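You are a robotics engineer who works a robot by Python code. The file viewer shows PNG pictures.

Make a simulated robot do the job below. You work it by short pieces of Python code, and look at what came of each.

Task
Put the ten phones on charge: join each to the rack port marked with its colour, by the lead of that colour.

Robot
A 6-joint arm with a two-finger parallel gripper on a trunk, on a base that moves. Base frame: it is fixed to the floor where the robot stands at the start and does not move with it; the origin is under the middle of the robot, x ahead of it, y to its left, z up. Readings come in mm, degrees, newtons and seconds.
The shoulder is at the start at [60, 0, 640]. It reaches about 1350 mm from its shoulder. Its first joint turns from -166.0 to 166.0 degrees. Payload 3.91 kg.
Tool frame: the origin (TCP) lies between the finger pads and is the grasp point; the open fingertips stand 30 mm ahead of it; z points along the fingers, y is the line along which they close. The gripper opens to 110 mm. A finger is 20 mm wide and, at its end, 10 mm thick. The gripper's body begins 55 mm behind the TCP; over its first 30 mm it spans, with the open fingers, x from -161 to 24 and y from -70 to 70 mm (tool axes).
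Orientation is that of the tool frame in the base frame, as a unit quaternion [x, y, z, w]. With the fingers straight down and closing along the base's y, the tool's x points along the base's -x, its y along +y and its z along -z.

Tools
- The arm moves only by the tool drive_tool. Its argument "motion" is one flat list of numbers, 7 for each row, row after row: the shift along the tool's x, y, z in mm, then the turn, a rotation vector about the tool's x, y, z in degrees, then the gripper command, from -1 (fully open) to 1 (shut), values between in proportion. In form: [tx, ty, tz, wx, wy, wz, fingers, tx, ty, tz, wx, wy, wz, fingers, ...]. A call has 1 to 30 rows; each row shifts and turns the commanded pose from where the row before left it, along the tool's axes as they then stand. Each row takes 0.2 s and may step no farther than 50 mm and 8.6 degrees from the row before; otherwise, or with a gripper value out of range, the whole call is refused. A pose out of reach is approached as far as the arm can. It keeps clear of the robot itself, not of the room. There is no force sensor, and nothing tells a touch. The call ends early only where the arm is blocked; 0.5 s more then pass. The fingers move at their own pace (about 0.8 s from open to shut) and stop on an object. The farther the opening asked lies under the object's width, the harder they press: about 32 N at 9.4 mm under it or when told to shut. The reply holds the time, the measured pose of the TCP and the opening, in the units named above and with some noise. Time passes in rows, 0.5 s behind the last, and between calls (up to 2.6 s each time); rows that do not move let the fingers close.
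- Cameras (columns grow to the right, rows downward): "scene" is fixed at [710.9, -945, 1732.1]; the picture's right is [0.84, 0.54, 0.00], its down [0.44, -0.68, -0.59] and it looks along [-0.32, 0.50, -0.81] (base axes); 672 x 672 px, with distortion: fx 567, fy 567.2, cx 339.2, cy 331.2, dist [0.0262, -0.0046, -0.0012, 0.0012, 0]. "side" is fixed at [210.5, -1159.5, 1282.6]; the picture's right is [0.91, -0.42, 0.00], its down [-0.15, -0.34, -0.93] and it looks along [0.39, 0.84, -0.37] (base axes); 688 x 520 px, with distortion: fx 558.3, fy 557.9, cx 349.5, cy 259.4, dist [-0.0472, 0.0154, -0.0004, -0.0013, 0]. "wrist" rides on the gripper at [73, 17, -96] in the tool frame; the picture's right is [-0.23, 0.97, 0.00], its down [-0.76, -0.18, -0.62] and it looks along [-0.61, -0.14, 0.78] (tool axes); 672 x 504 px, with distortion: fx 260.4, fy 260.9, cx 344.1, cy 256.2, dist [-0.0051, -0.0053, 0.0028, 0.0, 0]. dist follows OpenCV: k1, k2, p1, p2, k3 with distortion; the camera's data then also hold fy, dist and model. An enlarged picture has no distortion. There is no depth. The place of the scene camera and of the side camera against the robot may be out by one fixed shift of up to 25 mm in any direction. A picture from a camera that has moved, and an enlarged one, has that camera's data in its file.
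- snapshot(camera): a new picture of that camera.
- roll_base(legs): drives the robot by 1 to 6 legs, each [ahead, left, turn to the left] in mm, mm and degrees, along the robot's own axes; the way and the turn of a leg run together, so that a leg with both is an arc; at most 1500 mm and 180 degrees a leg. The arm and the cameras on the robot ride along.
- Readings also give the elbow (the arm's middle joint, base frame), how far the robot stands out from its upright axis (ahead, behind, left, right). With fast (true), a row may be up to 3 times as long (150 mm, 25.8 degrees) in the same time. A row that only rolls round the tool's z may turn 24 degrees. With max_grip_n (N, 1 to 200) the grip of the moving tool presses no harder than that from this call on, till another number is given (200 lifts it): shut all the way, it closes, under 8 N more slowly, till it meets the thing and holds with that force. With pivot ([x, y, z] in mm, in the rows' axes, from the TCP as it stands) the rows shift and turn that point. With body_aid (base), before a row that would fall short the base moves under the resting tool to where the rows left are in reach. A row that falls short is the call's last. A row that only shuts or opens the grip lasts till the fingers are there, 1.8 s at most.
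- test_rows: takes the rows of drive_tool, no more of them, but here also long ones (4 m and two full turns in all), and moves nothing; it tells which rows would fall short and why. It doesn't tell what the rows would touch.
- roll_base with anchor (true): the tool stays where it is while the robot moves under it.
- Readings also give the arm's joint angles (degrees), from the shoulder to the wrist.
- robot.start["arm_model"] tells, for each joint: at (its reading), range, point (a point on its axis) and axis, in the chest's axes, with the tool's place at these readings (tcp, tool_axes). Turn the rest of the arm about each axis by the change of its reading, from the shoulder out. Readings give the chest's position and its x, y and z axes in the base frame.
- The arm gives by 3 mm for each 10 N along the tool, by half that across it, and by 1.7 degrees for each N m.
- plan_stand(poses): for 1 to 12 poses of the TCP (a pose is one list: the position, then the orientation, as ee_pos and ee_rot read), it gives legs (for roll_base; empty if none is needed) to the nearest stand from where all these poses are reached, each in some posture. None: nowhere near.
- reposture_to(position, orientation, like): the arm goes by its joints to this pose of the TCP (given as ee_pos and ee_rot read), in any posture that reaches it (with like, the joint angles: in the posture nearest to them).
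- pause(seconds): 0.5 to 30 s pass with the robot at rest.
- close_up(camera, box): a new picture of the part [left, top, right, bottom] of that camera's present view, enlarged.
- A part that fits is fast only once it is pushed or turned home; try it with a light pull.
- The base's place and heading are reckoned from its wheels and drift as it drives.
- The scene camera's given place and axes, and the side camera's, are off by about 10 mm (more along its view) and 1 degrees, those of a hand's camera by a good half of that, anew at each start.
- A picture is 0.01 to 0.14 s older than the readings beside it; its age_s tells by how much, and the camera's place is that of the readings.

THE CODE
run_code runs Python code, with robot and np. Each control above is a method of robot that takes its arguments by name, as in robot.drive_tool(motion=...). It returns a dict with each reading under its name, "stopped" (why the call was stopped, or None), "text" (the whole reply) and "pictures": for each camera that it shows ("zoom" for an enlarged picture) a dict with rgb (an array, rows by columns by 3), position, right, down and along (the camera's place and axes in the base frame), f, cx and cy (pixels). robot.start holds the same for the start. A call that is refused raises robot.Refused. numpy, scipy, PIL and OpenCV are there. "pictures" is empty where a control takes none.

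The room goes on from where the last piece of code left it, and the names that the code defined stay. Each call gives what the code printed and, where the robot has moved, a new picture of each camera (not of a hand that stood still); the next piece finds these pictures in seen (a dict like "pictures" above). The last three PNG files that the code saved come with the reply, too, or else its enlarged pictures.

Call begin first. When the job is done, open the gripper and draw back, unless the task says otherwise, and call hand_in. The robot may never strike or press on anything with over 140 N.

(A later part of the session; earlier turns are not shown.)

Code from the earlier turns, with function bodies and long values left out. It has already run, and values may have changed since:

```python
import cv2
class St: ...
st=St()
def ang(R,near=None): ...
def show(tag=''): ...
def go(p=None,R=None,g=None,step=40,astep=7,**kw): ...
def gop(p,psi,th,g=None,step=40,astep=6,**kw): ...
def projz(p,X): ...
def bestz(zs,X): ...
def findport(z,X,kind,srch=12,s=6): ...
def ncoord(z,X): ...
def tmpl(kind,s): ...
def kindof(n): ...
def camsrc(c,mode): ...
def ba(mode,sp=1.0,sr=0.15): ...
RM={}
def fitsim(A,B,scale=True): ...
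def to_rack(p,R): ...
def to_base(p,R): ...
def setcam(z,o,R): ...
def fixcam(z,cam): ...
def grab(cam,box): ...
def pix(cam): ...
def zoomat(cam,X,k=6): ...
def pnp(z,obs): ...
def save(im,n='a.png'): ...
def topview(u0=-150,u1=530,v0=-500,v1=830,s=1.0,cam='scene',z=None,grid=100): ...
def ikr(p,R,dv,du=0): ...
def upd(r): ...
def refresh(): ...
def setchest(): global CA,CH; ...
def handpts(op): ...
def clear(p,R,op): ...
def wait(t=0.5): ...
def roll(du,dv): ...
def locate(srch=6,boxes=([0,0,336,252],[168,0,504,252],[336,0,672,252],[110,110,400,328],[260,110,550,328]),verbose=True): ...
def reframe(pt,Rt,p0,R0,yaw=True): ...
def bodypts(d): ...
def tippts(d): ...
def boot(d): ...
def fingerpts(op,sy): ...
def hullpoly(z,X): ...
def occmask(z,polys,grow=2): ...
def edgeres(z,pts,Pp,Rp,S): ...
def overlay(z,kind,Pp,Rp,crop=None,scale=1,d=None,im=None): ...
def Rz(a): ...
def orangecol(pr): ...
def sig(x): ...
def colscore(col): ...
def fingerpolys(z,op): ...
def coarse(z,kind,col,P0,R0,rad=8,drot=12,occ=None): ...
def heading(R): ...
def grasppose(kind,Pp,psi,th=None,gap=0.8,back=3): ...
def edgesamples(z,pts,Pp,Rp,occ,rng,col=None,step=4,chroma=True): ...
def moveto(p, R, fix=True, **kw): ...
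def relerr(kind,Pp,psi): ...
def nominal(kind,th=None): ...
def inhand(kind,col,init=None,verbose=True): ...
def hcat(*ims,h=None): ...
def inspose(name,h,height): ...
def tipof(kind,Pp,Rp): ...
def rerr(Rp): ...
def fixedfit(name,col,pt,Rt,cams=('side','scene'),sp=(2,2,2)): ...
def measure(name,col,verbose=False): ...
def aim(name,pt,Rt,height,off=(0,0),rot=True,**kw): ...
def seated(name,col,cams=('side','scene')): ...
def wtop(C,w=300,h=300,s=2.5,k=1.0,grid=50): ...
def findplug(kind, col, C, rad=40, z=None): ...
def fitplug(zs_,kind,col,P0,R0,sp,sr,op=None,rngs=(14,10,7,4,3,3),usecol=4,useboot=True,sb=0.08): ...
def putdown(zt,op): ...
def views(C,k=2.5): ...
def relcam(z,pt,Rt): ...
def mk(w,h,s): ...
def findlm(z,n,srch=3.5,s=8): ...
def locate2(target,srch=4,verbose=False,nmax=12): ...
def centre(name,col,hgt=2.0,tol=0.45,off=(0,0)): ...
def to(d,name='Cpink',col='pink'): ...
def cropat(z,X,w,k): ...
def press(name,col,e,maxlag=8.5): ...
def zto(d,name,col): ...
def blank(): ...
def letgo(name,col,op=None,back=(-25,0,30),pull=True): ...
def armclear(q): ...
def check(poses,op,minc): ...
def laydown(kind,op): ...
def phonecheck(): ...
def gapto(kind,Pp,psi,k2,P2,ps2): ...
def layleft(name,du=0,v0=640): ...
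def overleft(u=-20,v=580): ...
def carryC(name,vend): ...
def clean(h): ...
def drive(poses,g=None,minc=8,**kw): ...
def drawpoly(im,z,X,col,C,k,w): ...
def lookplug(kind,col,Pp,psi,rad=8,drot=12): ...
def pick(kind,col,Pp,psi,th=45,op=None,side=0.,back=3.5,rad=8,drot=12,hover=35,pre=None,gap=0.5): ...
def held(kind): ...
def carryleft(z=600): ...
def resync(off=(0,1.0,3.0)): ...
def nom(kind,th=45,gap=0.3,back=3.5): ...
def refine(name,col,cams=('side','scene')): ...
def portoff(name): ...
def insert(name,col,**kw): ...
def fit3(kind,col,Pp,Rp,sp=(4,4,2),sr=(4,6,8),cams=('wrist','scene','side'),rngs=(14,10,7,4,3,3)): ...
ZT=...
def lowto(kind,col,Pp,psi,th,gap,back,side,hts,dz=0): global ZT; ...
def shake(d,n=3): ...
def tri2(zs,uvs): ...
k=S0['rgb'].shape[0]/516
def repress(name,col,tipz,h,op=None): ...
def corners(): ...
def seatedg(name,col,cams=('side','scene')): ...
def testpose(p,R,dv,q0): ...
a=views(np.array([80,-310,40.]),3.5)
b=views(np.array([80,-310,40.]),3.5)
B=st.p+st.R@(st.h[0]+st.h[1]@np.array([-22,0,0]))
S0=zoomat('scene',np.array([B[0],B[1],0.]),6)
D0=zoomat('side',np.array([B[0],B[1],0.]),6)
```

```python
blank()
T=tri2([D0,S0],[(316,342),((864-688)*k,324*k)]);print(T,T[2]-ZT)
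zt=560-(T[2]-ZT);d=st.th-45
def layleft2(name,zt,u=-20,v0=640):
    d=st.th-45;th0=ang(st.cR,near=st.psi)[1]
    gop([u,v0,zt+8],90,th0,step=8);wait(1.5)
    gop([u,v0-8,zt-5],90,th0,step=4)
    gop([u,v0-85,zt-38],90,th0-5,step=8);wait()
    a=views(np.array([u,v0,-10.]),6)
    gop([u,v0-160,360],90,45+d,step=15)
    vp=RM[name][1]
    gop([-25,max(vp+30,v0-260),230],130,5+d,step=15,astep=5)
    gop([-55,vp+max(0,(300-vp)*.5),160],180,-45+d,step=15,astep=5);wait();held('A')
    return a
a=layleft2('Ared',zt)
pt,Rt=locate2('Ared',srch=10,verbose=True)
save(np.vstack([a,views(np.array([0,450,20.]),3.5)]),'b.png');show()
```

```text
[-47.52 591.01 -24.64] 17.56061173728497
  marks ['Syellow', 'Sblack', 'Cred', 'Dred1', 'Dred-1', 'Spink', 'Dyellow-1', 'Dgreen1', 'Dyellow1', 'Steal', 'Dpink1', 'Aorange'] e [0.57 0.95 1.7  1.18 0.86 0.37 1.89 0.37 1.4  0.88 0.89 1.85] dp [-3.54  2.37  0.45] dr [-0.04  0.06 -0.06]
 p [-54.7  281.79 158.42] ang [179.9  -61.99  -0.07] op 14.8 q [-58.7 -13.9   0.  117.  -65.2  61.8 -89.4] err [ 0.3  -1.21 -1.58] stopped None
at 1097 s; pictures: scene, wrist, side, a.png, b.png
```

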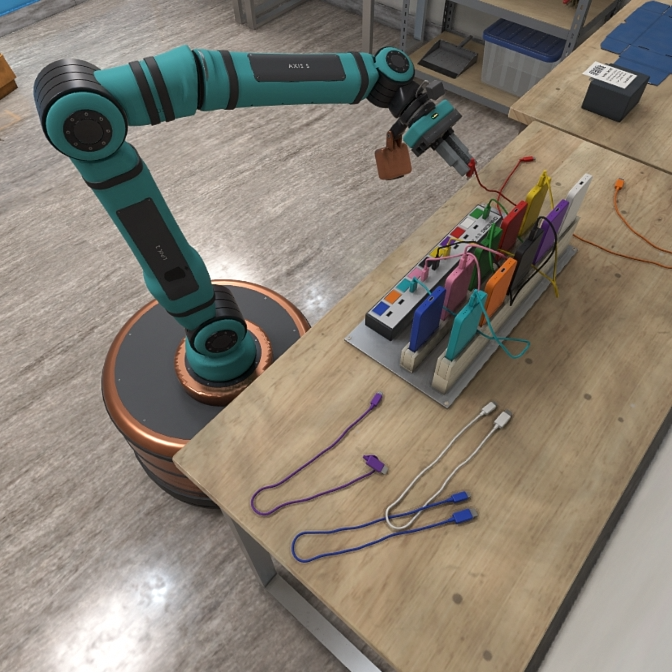

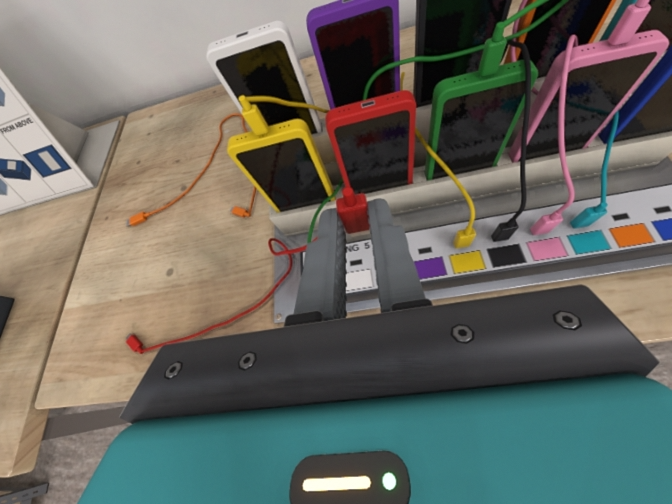

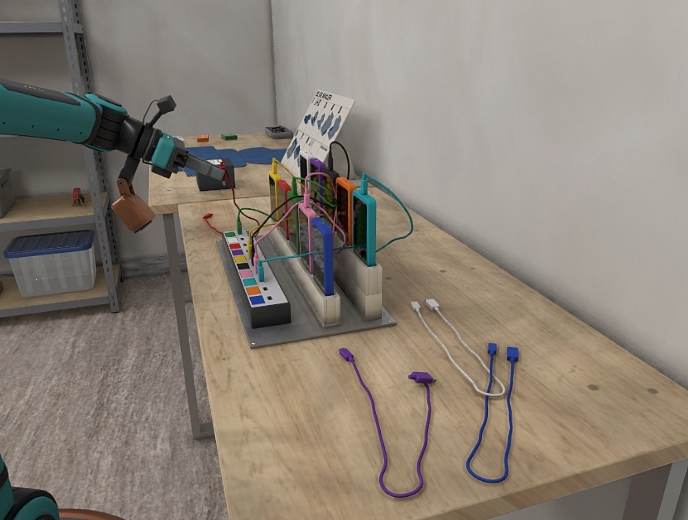

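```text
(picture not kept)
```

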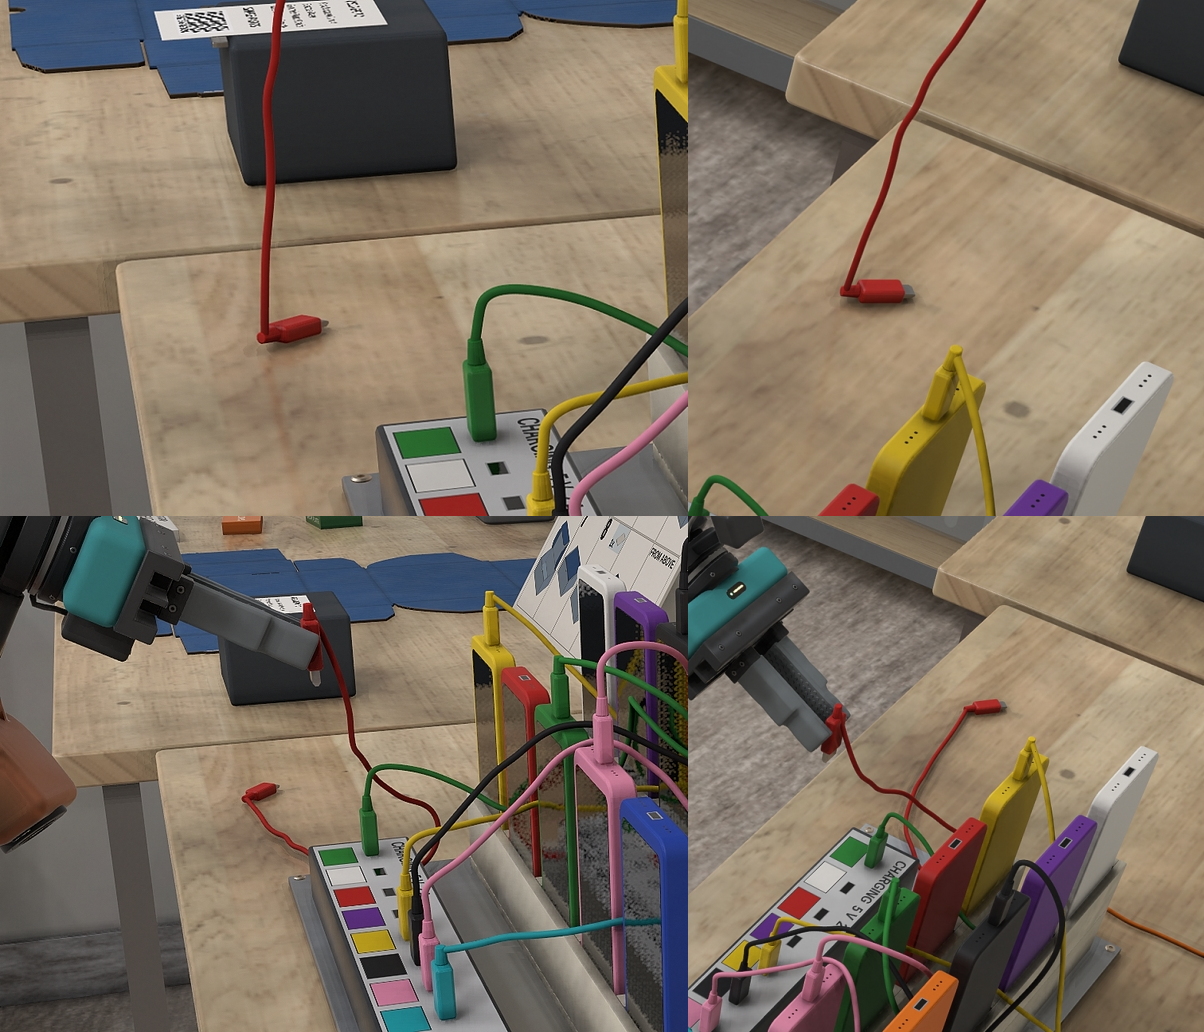

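```python
blank()
reframe(pt,Rt,st.p,st.R)
p,R=inspose('Ared',st.h,30);go(p,R,step=12);wait();held('A')
pt,Rt=locate2('Ared',srch=6,verbose=True);reframe(pt,Rt,st.p,st.R)
pt,Rt,im=refine('Ared','red');corners()
save(np.vstack([im[:,:1204],views(RM['Ared']+[0,0,30.],5)]),'b.png');show()
```

```text
marks ['Syellow', 'Sgreen', 'Sblack', 'Spink', 'Dyellow-1', 'Dyellow1'] e [1.25 2.2  0.47 0.83 0.69 0.32] dp [ 0.97 -0.47  0.25] dr [0.11 0.19 0.1 ]
  refine x [-1.3   0.02  0.16  0.02  1.58 -0.04 -0.11 -0.04 -0.07] [75, 51, 60] 0.4
finger corners in plug frame [[10.1, -0.0, 6.9], [-7.3, -0.1, -2.8]]
 p [-27.8  265.78  66.15] ang [179.91 -62.04  -0.01] op 14.8 q [-54.2 -11.9   0.  125.3 -71.6  53.9 -80. ] err [-0.03  0.21 -0.81] stopped None
at 1100 s; pictures: scene, wrist, side, a.png, b.png
```

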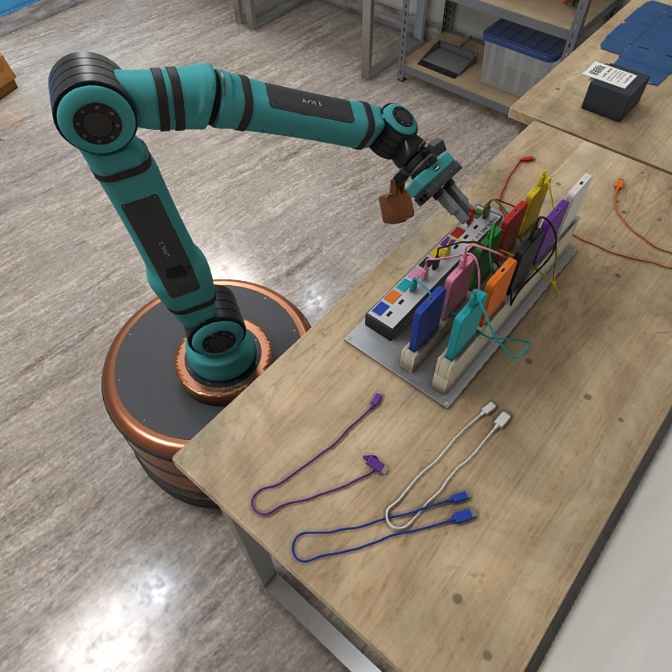

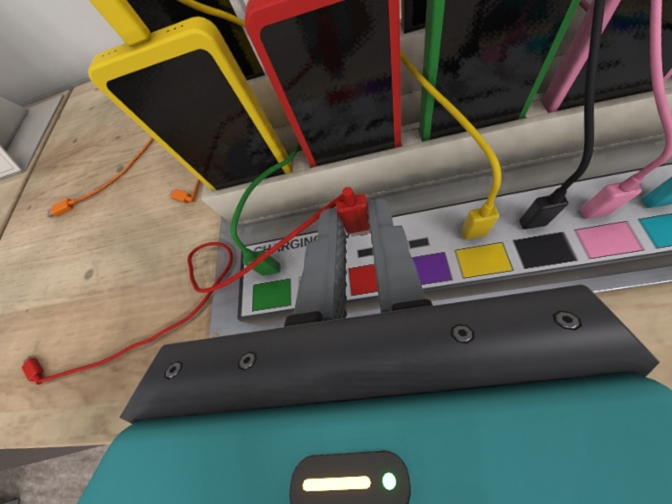

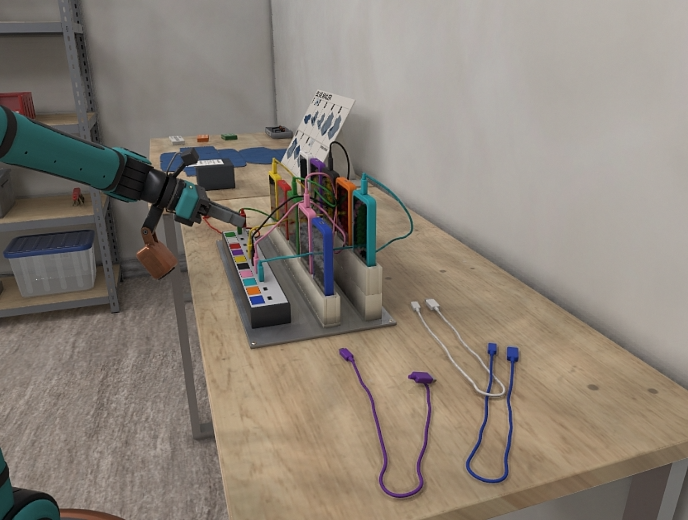

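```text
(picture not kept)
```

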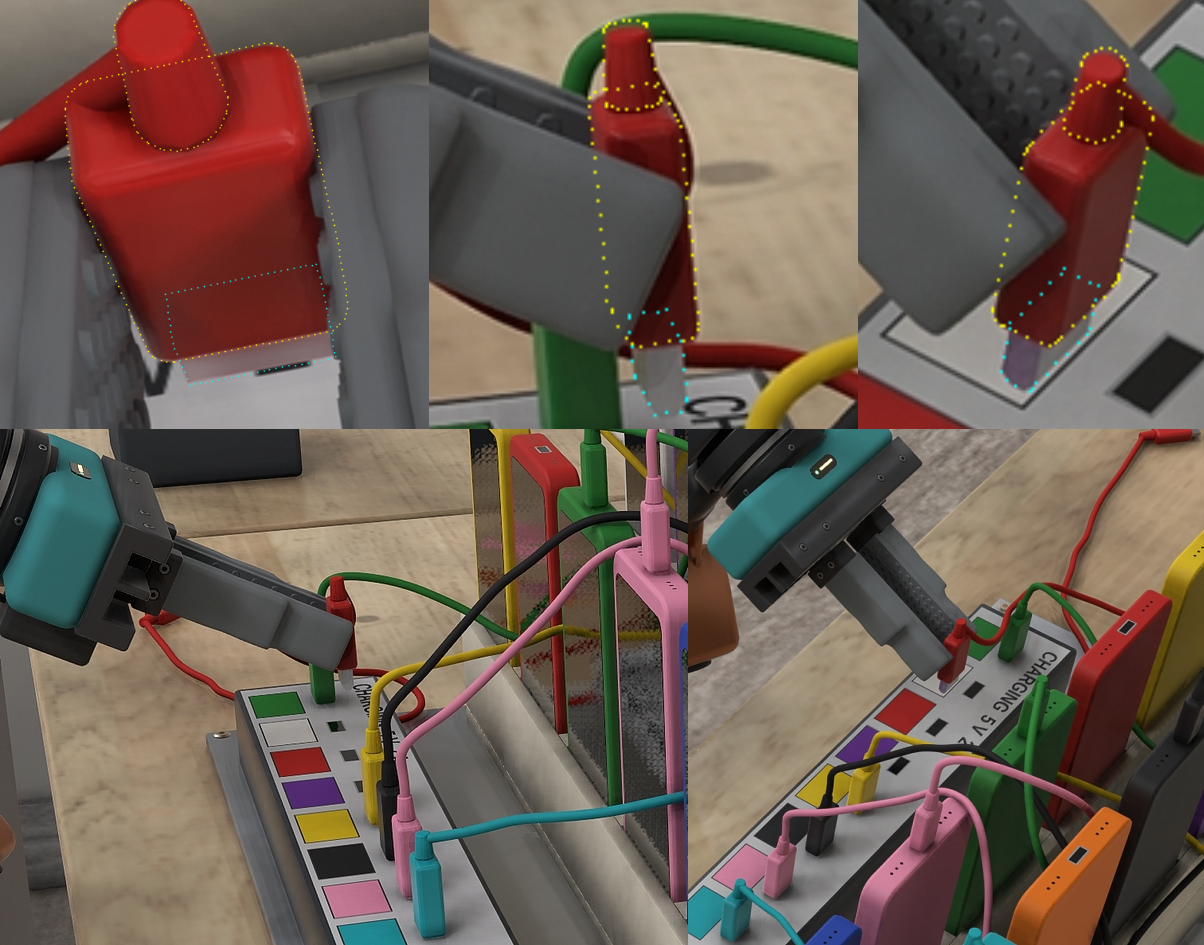

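```python
blank()
im=insert('Ared','red')
save(im,'b.png');show()
```

```text
wrist: tip [ 0.98 -0.23 30.4 ] rot [ 0.17 -0.95 -0.12]
  marks ['Syellow', 'Sgreen', 'Sblack'] e [0.37 0.33 0.1 ] dp [-0.03  0.43 -0.57] dr [-0.05  0.    0.16]
  wrist: tip [0.19 0.17 8.36] rot [-0.33 -0.78  0.36]
  marks ['Apurple', 'Syellow', 'Sgreen', 'Sblack'] e [1.32 0.63 0.14 0.39] dp [-0.7  -0.29  0.31] dr [-0.03  0.02  0.06]
  wrist: tip [-0.22  0.35  3.49] rot [ 0.18  0.42 -0.09]
  marks ['Apurple', 'Syellow', 'Sgreen', 'Sblack'] e [1.24 0.69 0.2  0.24] dp [-0.32  0.05 -0.36] dr [-0.01  0.02  0.03]
  wrist: tip [-0.17  0.59  2.09] rot [ 0.17  0.44 -0.09]
  marks ['Syellow', 'Sgreen', 'Sblack'] e [0.13 0.06 0.08] dp [-0.87  0.97  0.22] dr [-0.01  0.    0.01]
  wrist: tip [-0.23 -0.5   1.75] rot [ 0.08  0.35 -0.12]
cmd -5.0  marks ['Apurple', 'Syellow', 'Sgreen', 'Sblack'] e [1.47 0.7  0.27 0.35] dp [ 0.42 -0.82  0.42] dr [-0.01  0.02  0.01]
  wrist: tip [-0.13 -0.15 -2.99] rot [ 0.23 -0.03 -0.13]
cmd -12.0  marks ['Apurple', 'Syellow', 'Sgreen', 'Sblack'] e [1.57 0.86 0.18 0.51] dp [-0.63 -0.05  0.19] dr [-0.06  0.02  0.03]
  wrist: tip [-0.12  0.13 -8.61] rot [ 0.39 -0.21  0.  ]
cmd -14.0  marks ['Apurple', 'Syellow', 'Sgreen', 'Sblack'] e [1.62 0.73 0.23 0.32] dp [-0.21  0.27 -0.4 ] dr [-0.01  0.02  0.07]
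  wrist: tip [-0.11  0.17 -8.73] rot [ 0.27 -0.45 -0.11]
cmd -7.0  marks ['Apurple', 'Syellow', 'Sgreen', 'Sblack'] e [1.49 0.77 0.24 0.49] dp [-0.91  0.35  0.78] dr [-0.04  0.02  0.01]
  wrist: tip [-0.19  0.16 -8.65] rot [ 0.08  0.63 -0.16]
seated? Ared tip [ 0.05  0.41 -9.24] rot [0.49 0.19 0.16] 163 0.35
 p [-64.5  265.75  63.93] ang [179.92 -60.67  -0.23] op 22.8 q [-58.1 -13.6   0.  126.4 -68.9  57.3 -80.1] err [ 0.09  0.75 -1.67] stopped None
at 1116 s; pictures: scene, wrist, side, a.png, b.png
```

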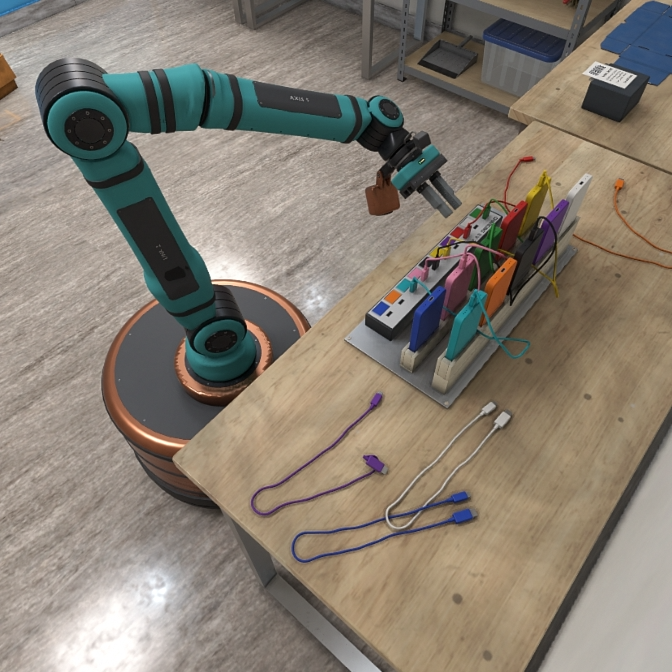

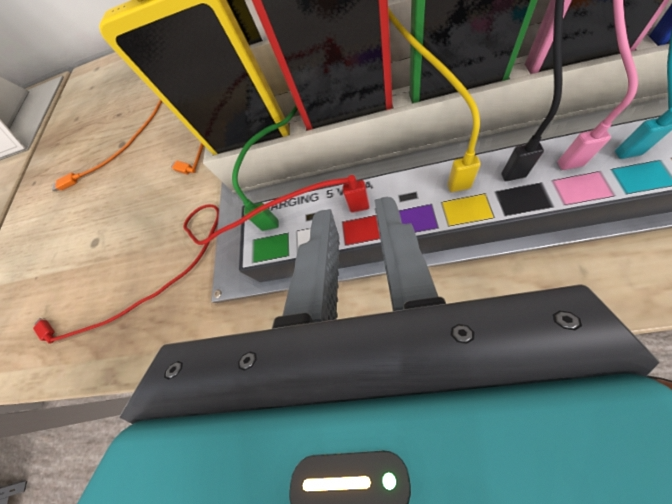

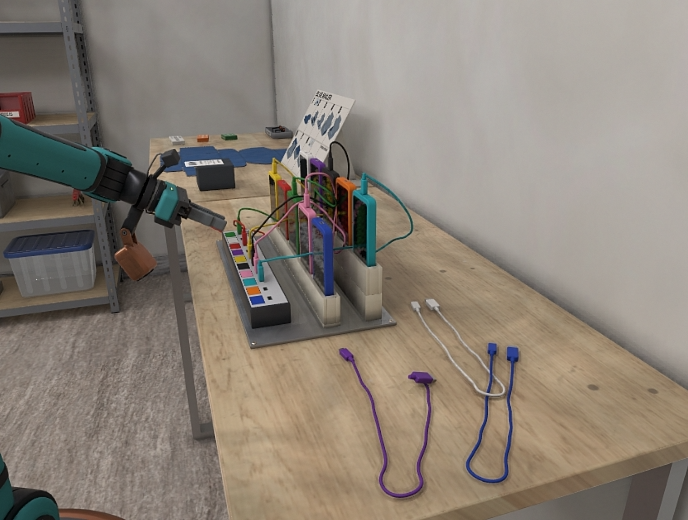

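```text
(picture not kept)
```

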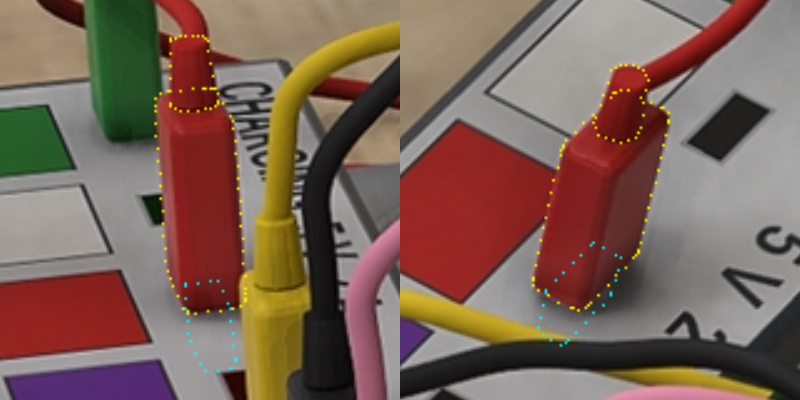

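```python
blank()
gop([-70,st.cp[1]+30,200],180,-35);gop([-20,600,130],70,0);wait()
Pp,ps=findplug('C','red',[-15,635],40)
Pp,ps,im0=lookplug('C','red',Pp,ps)
save(hcat(im0,zoomat('wrist',Pp,5)['rgb'],cropat(zoomat('scene',Pp,6),Pp,200,2.5),cropat(zoomat('side',Pp,6),Pp,200,2.5)),'b.png');show()
```

```text
find C red [-45.  627.5 -38.2] 48 0.76
look C red [-45.15 627.31 -38.35] psi 49.3 score 0.66 145 0.17 bias -0.06
 p [-19.86 599.75 127.7 ] ang [70.1  -0.15  0.12] op 22.8 q [-54.3  23.6   0.   64.5   0.   91.8  -9.7] err [ 0.14 -0.25 -2.3 ] stopped None
at 1123 s; pictures: scene, wrist, side, a.png, b.png
```

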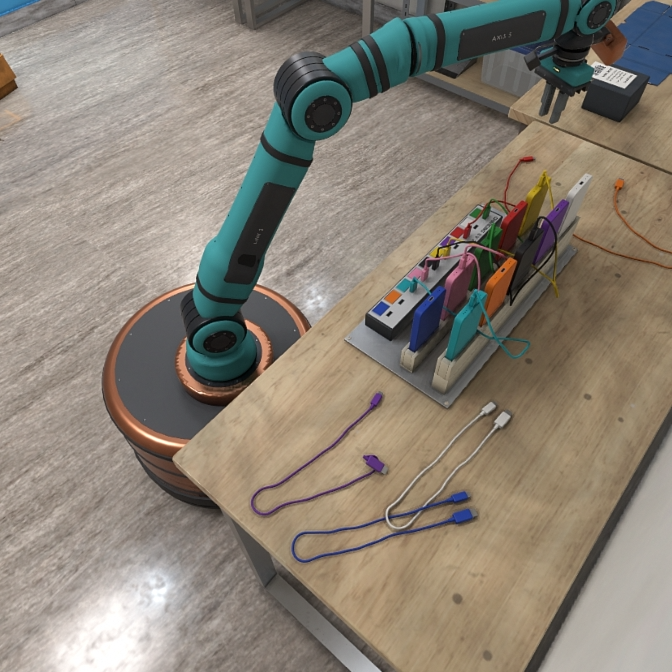

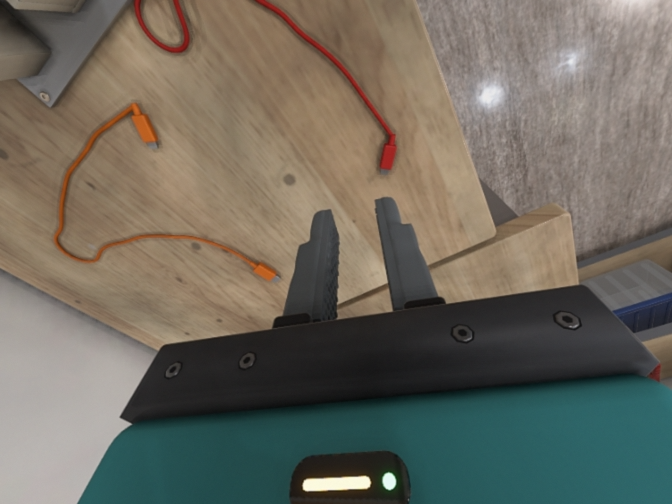

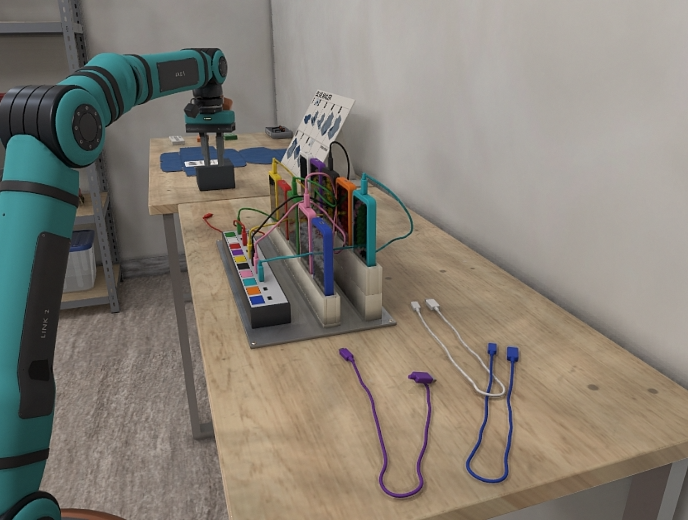

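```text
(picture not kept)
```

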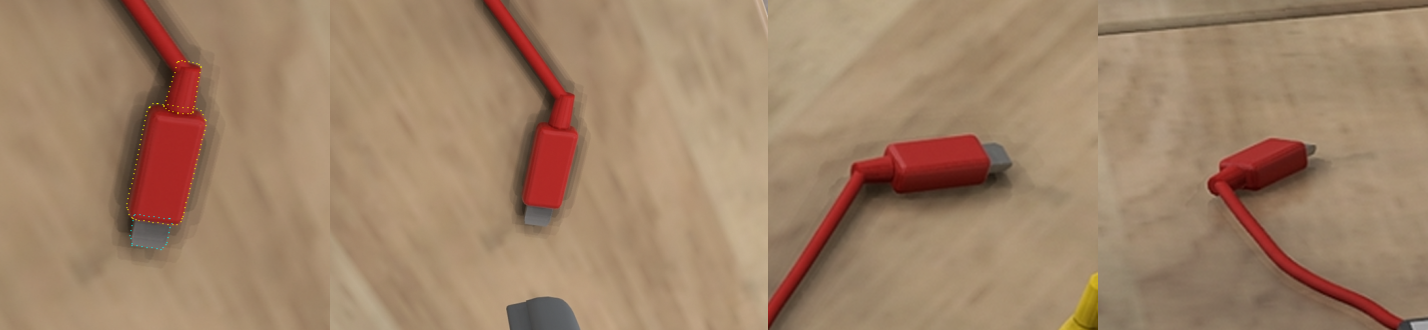

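```python
blank()
im=pick('C','red',Pp,ps,th=45,back=4.5);corners()
carryC('Cred',330);held('C')
gop([-10,310,440],180,-45,step=15);wait()
a=views(np.array([30,310,120.]),3)
gop([100,320,440],180,-45,step=12);wait();held('C')
save(im,'c.png');save(np.vstack([a,views(np.array([70,300,120.]),3.5)]),'b.png');show()
```

```text
look C red [-42.35 631.77 -38.15] psi 49.5 score 0.61 97 0.29 bias 0.01
look C red [-40.38 632.25 -38.15] psi 49.5 score 0.59 90 0.27 bias 0.07
look C red [-39.97 634.13 -38.07] psi 49.4 score 0.00 80 0.17 bias 0.20
  to go [ 2.22 -0.67 -2.08] give 2.4
  opening 11.5
  in hand [-2.11 -0.09 -0.09] [-0.12  0.31 -0.23]
finger corners in plug frame [[11.5, -0.0, 11.0], [-2.6, -0.0, -3.2]]
 p [101.03 318.89 439.64] ang [179.82 -44.94  -0.08] op 11.5 q [ -42.7    4.4    0.    63.3  -32.7   80.5 -134.8] err [ 1.03 -1.11 -0.36] stopped None
at 1149 s; pictures: scene, wrist, side, a.png, c.png, b.png
```

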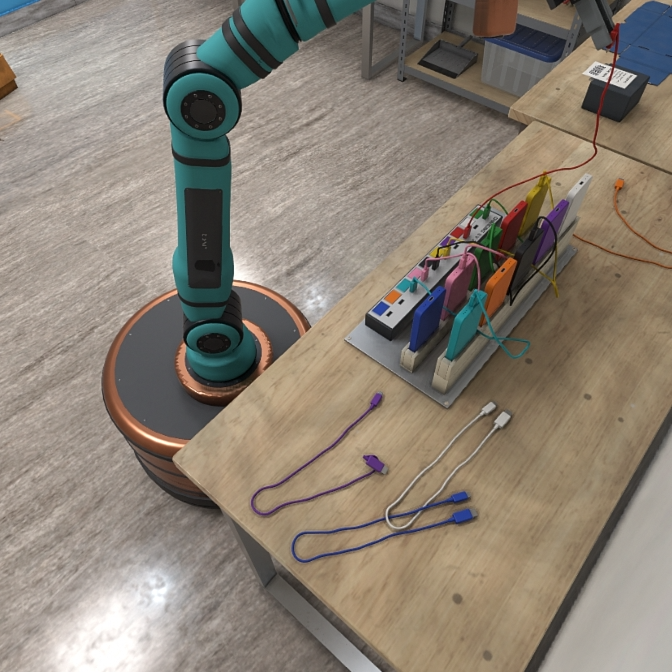

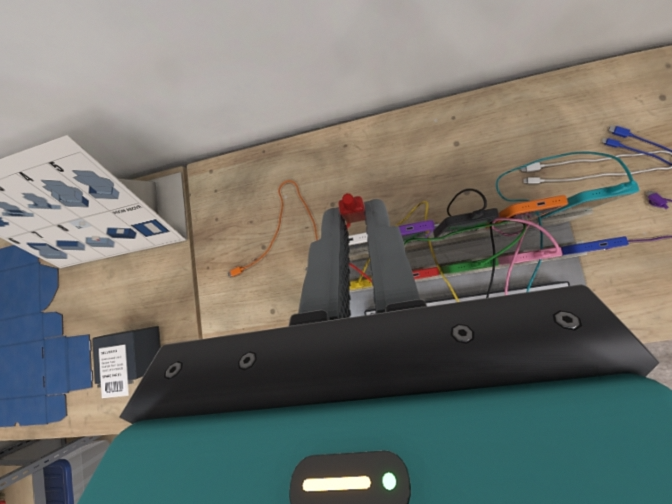

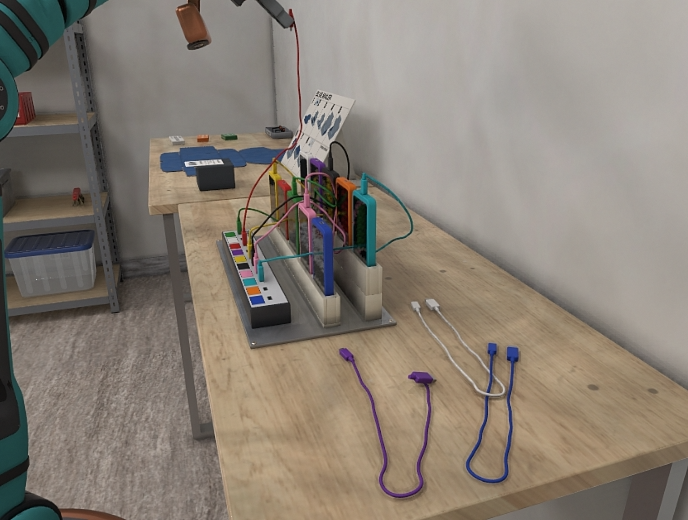

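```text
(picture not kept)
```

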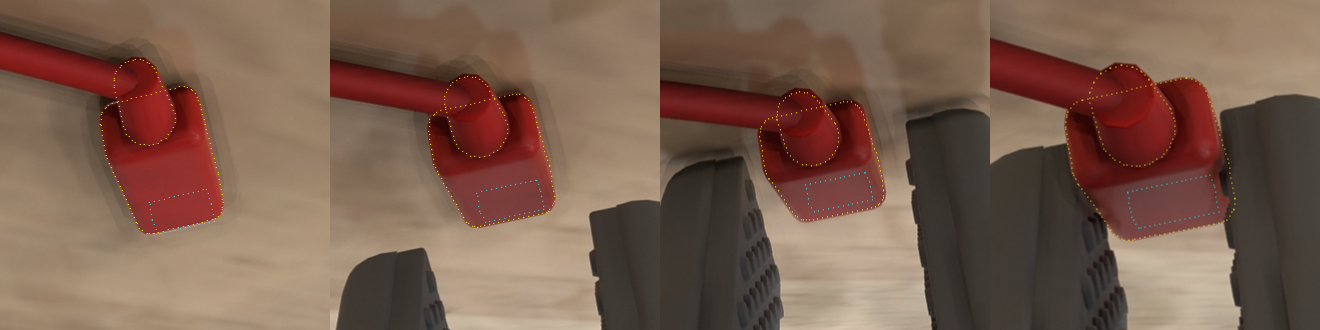

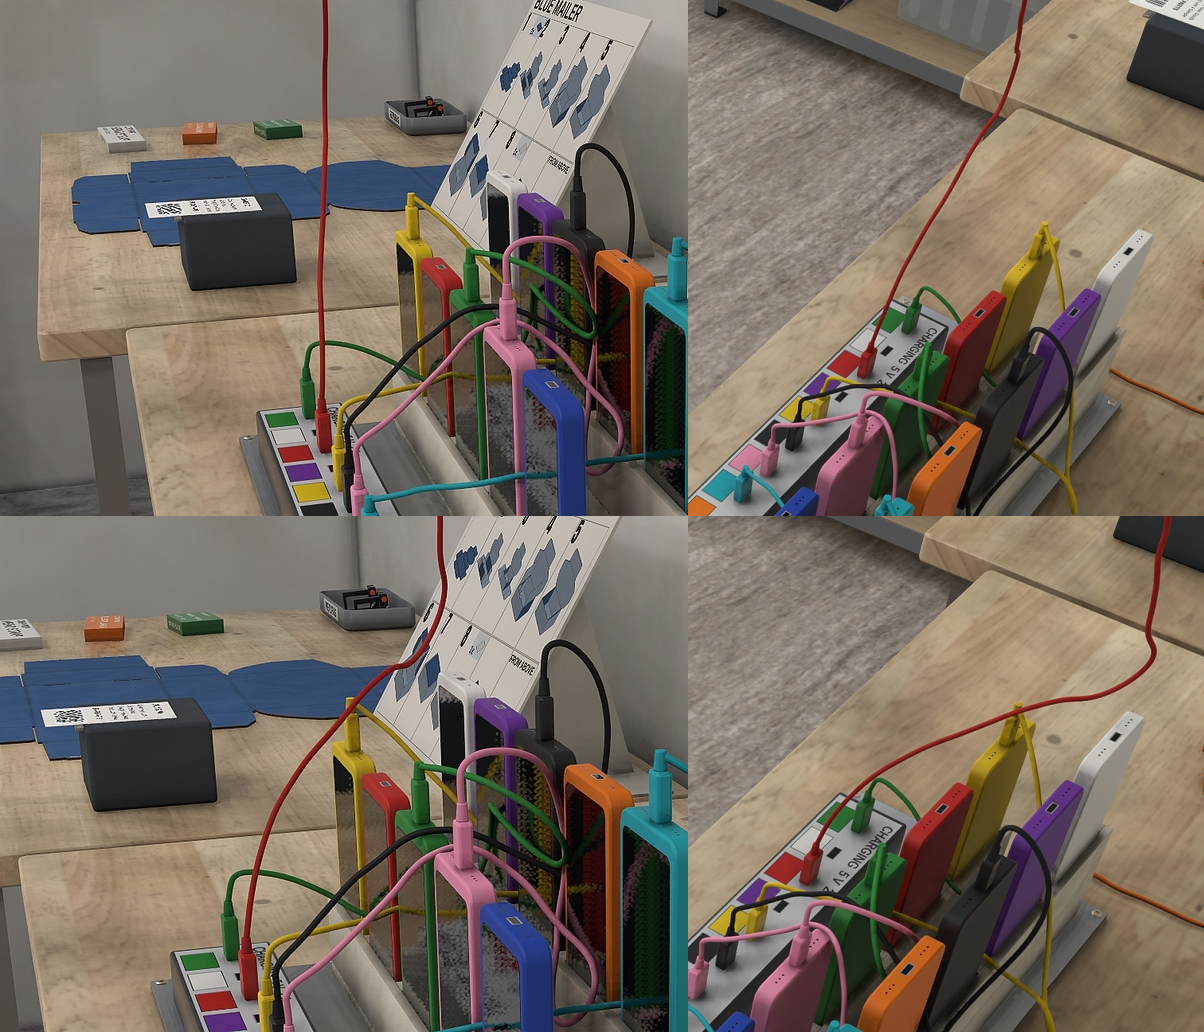

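```python
blank()
from scipy import ndimage as ndi
def strand(col,us,vr,zr,C,k=3.2,thr=0.5,axis='u'):
    zs_=[zoomat(c,np.array(C,float),k) for c in('side','scene')];cs=colscore(col)
    Ms=[ndi.gaussian_filter(cs(z['rgb']).astype(np.float32)/255,0.8) for z in zs_]
    vs=np.arange(*vr,1.);zz=np.arange(*zr,1.)
    for u in us:
        X=np.stack(np.broadcast_arrays(float(u),vs[None,:],zz[:,None]),-1).astype(float);S=None
        for z,M in zip(zs_,Ms):
            q=projz(z,X).astype(np.float32);s=cv2.remap(M,q[...,0],q[...,1],cv2.INTER_LINEAR);S=s if S is None else np.minimum(S,s)
        L,n=ndi.label(S>thr);out=[]
        for i in range(1,n+1):
            a=(L==i);j,i2=ndi.center_of_mass(a)
            if a.sum()>=4: out.append((int(vs[0]+i2),int(zz[0]+j),int(a.sum())))
        print('u',u,'(v,z,area)',out)
strand('red',range(10,141,15),(230,420),(40,330),(70,310,160))
```

```text
u 10 (v,z,area) [(273, 75, 95)]
u 25 (v,z,area) [(289, 104, 158)]
u 40 (v,z,area) [(324, 110, 488)]
u 55 (v,z,area) [(321, 129, 749)]
u 70 (v,z,area) [(326, 143, 500), (242, 178, 6), (234, 181, 6)]
u 85 (v,z,area) [(248, 43, 172), (249, 54, 111), (250, 73, 472), (261, 111, 1708), (335, 155, 368)]
u 100 (v,z,area) [(269, 107, 69), (345, 165, 116)]
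u 115 (v,z,area) [(357, 171, 43)]
u 130 (v,z,area) [(370, 173, 127), (341, 187, 5), (307, 207, 4), (290, 217, 89)]
at 1149 s; pictures: a.png
```

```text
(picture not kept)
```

```python
blank()
gop([110,295,475],180,-45,step=10);wait()
gop([112,290,430],180,-45,step=10);wait();held('C')
strand('red',range(25,141,15),(230,420),(40,330),(70,310,160))
save(hcat(views(np.array([70,300,130.]),4),zoomat('wrist',np.array([86,309,130.]),3)['rgb']),'b.png');show()
```

```text
u 25 (v,z,area) [(283, 99, 172)]
u 40 (v,z,area) [(314, 103, 682)]
u 55 (v,z,area) [(297, 127, 172)]
u 70 (v,z,area) [(307, 135, 84)]
u 85 (v,z,area) [(248, 43, 173), (249, 54, 110), (250, 73, 471), (261, 111, 1711), (315, 144, 107)]
u 100 (v,z,area) [(268, 107, 68), (320, 153, 77)]
u 115 (v,z,area) [(327, 161, 52)]
u 130 (v,z,area) [(336, 164, 33)]
 p [111.14 288.68 429.04] ang [179.72 -44.86  -0.17] op 11.5 q [ -39.8    2.5    0.    66.8  -31.3   77.8 -136.4] err [-0.86 -1.32 -0.96] stopped None
at 1152 s; pictures: scene, wrist, side, a.png, b.png
```

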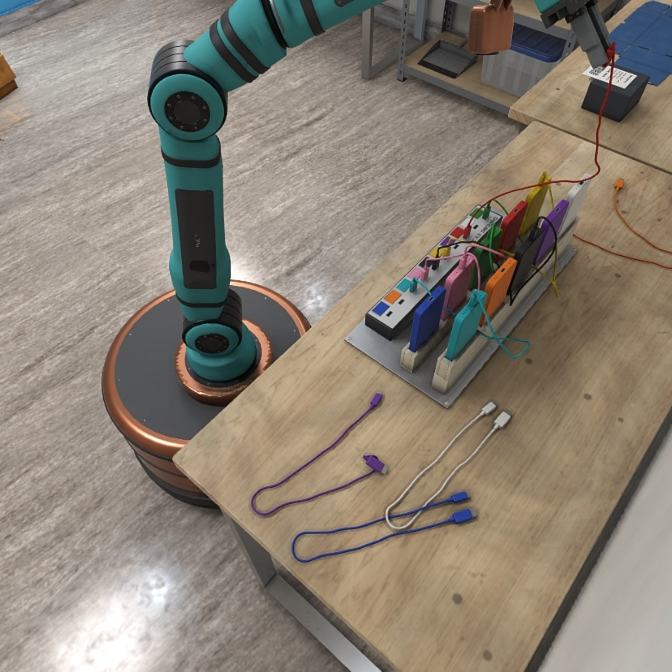

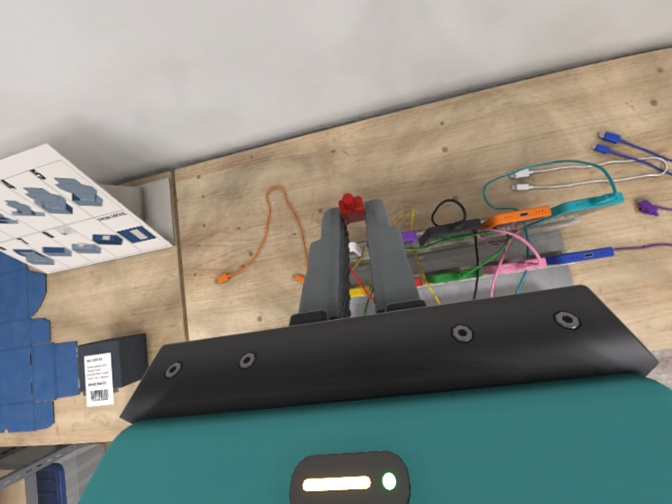

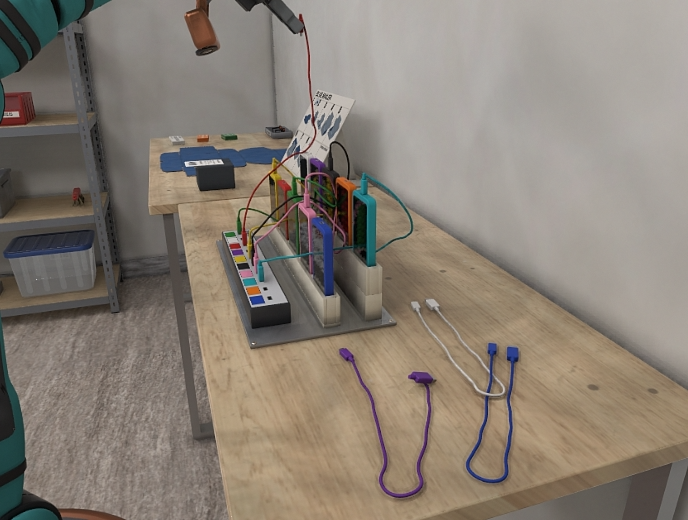

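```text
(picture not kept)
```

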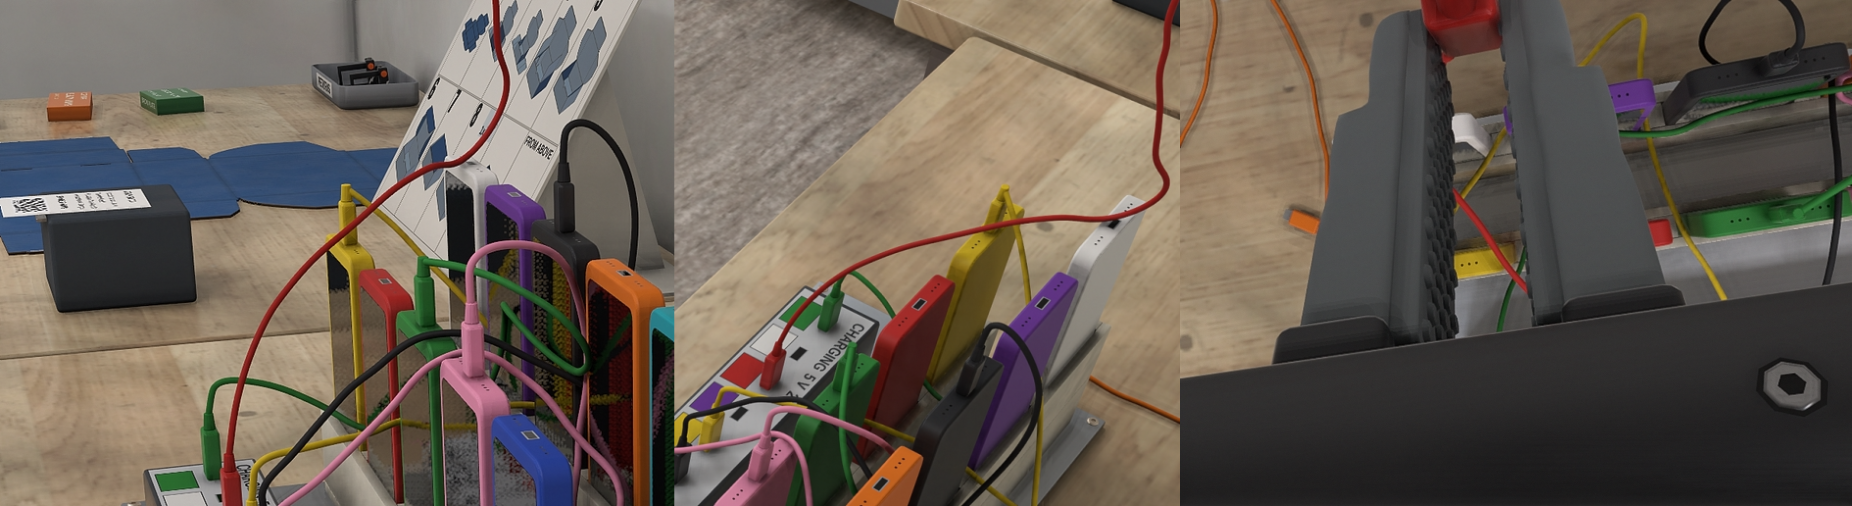

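```python
blank()
gop([80,280,425],180,-45,step=8);wait()
gop([80,280,370],180,-45,step=8);wait();held('C')
strand('red',range(25,141,15),(230,420),(0,330),(70,310,160))
save(hcat(views(np.array([70,300,130.]),4),zoomat('wrist',np.array([86,309,130.]),3)['rgb']),'b.png');show()
```

```text
u 25 (v,z,area) [(279, 99, 146)]
u 40 (v,z,area) [(332, 95, 854)]
u 55 (v,z,area) [(295, 129, 249)]
u 70 (v,z,area) [(306, 138, 147)]
u 85 (v,z,area) [(247, 11, 161), (251, 21, 77), (252, 38, 368), (249, 54, 111), (250, 73, 471), (261, 111, 1706), (314, 146, 77)]
u 100 (v,z,area) [(269, 107, 69), (319, 154, 46)]
u 115 (v,z,area) [(406, 134, 40), (326, 159, 49)]
u 130 (v,z,area) [(369, 153, 35), (337, 162, 48), (269, 292, 98)]
 p [ 79.79 278.65 368.47] ang [179.74 -44.99  -0.14] op 11.5 q [ -41.5   -2.8    0.    79.3  -33.2   72.5 -130.9] err [-0.21 -1.35 -1.53] stopped None
at 1157 s; pictures: scene, wrist, side, a.png, b.png
```

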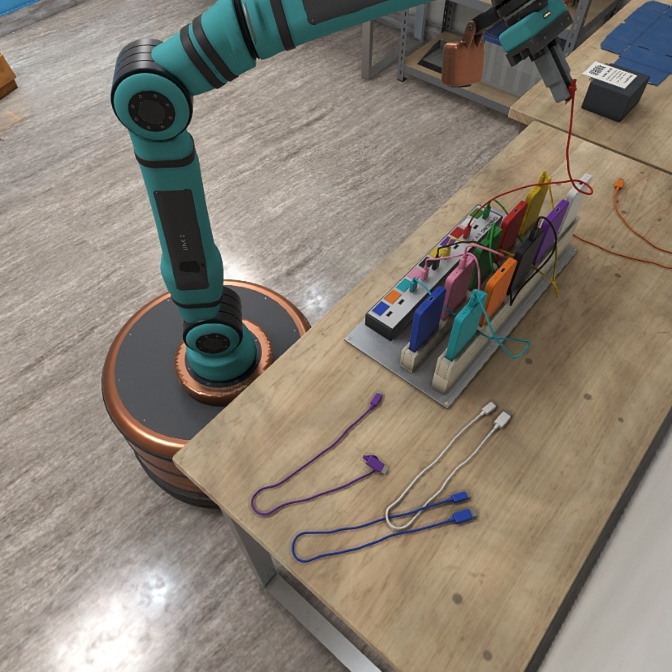

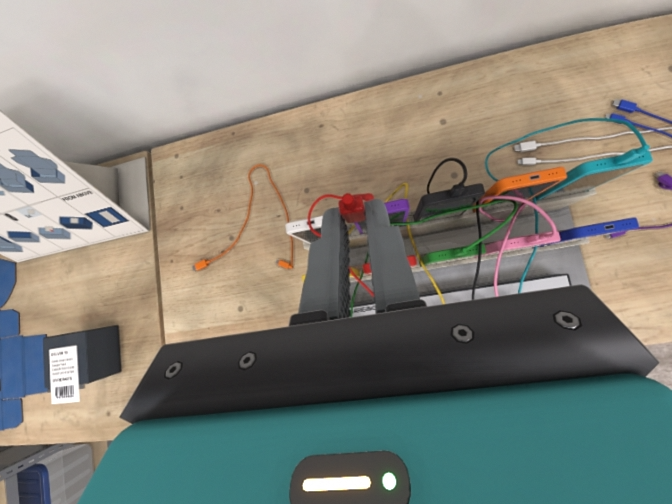

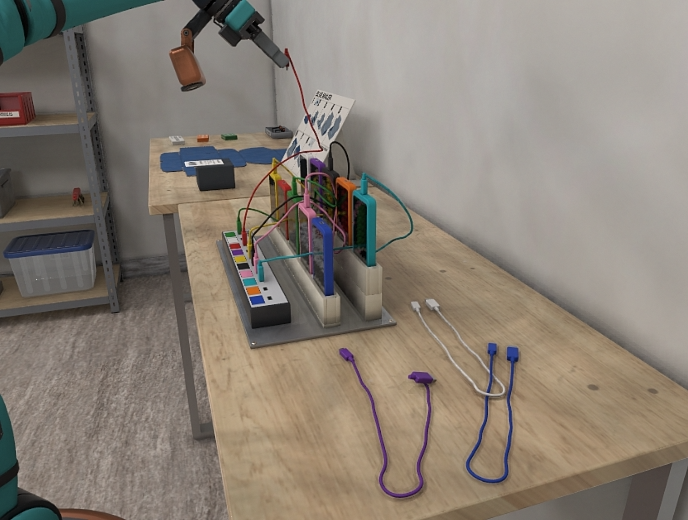

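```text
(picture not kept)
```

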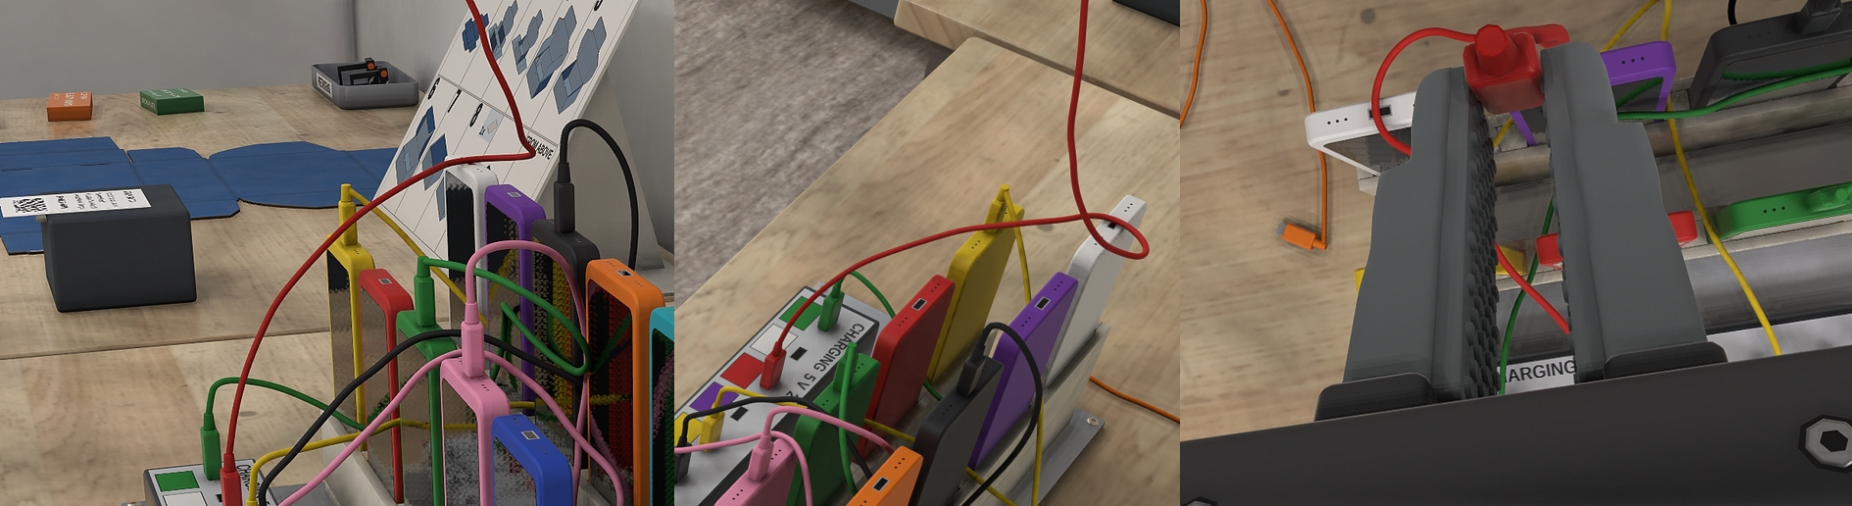

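```python
blank()
gop([80,280,485],180,-45,step=12);wait()
gop([50,275,485],180,-45,step=10);wait()
gop([55,275,415],180,-45,step=8);wait();held('C')
strand('red',range(25,141,15),(230,420),(60,330),(70,310,160))
save(hcat(views(np.array([70,300,130.]),4),zoomat('wrist',np.array([86,309,130.]),3)['rgb']),'b.png');show()
```

```text
u 25 (v,z,area) [(290, 106, 183)]
u 40 (v,z,area) [(332, 107, 791)]
u 55 (v,z,area) [(308, 134, 160)]
u 70 (v,z,area) [(319, 142, 123)]
u 85 (v,z,area) [(240, 60, 7), (250, 73, 465), (261, 111, 1709), (326, 151, 108)]
u 100 (v,z,area) [(268, 107, 68), (334, 159, 51)]
u 115 (v,z,area) [(341, 165, 40), (300, 297, 45)]
u 130 (v,z,area) [(353, 165, 24), (242, 232, 19), (313, 263, 29)]
 p [ 55.37 274.05 413.43] ang [179.79 -44.97  -0.02] op 11.5 q [ -43.2   -3.1    0.    74.8  -33.3   77.6 -132.3] err [ 0.37 -0.95 -1.57] stopped None
at 1164 s; pictures: scene, wrist, side, a.png, b.png
```

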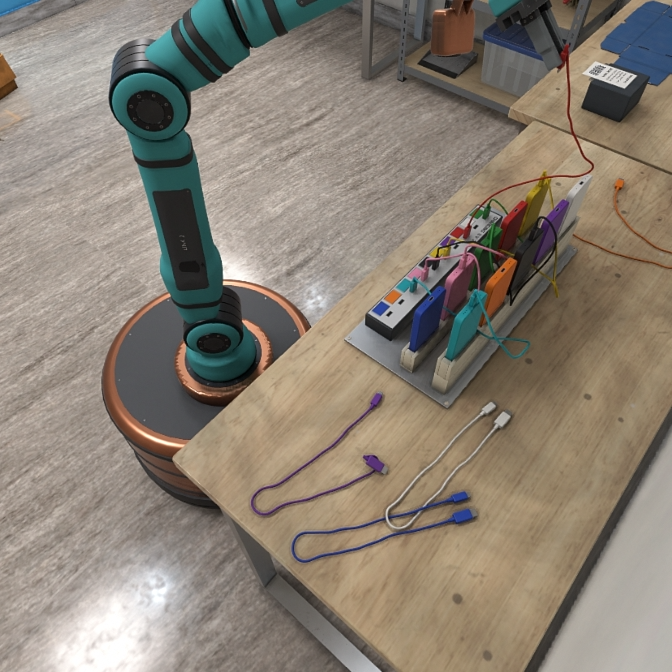

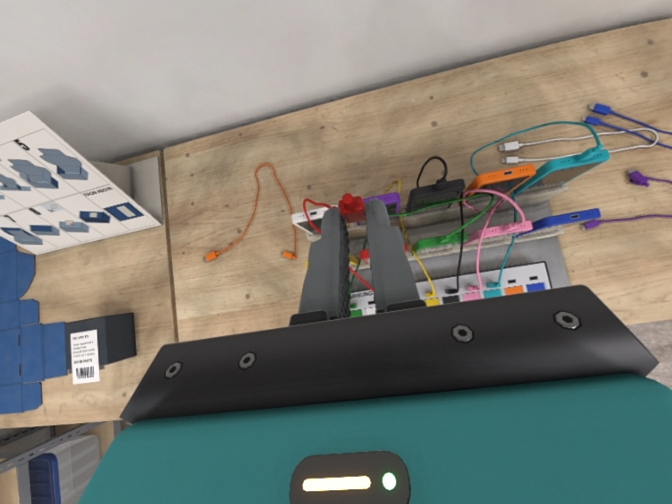

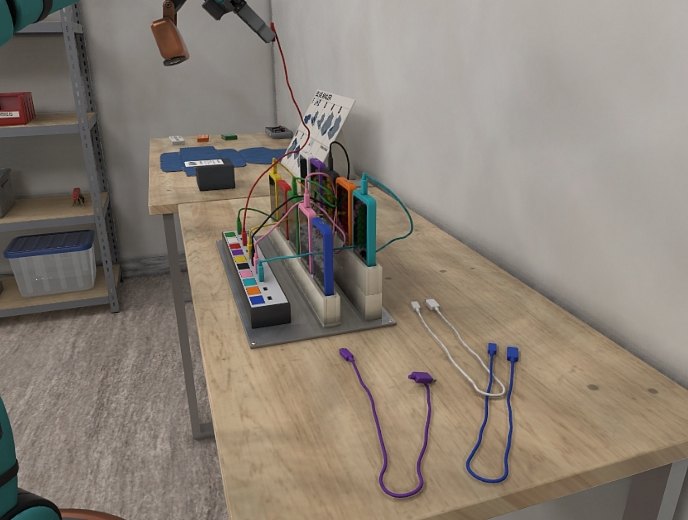

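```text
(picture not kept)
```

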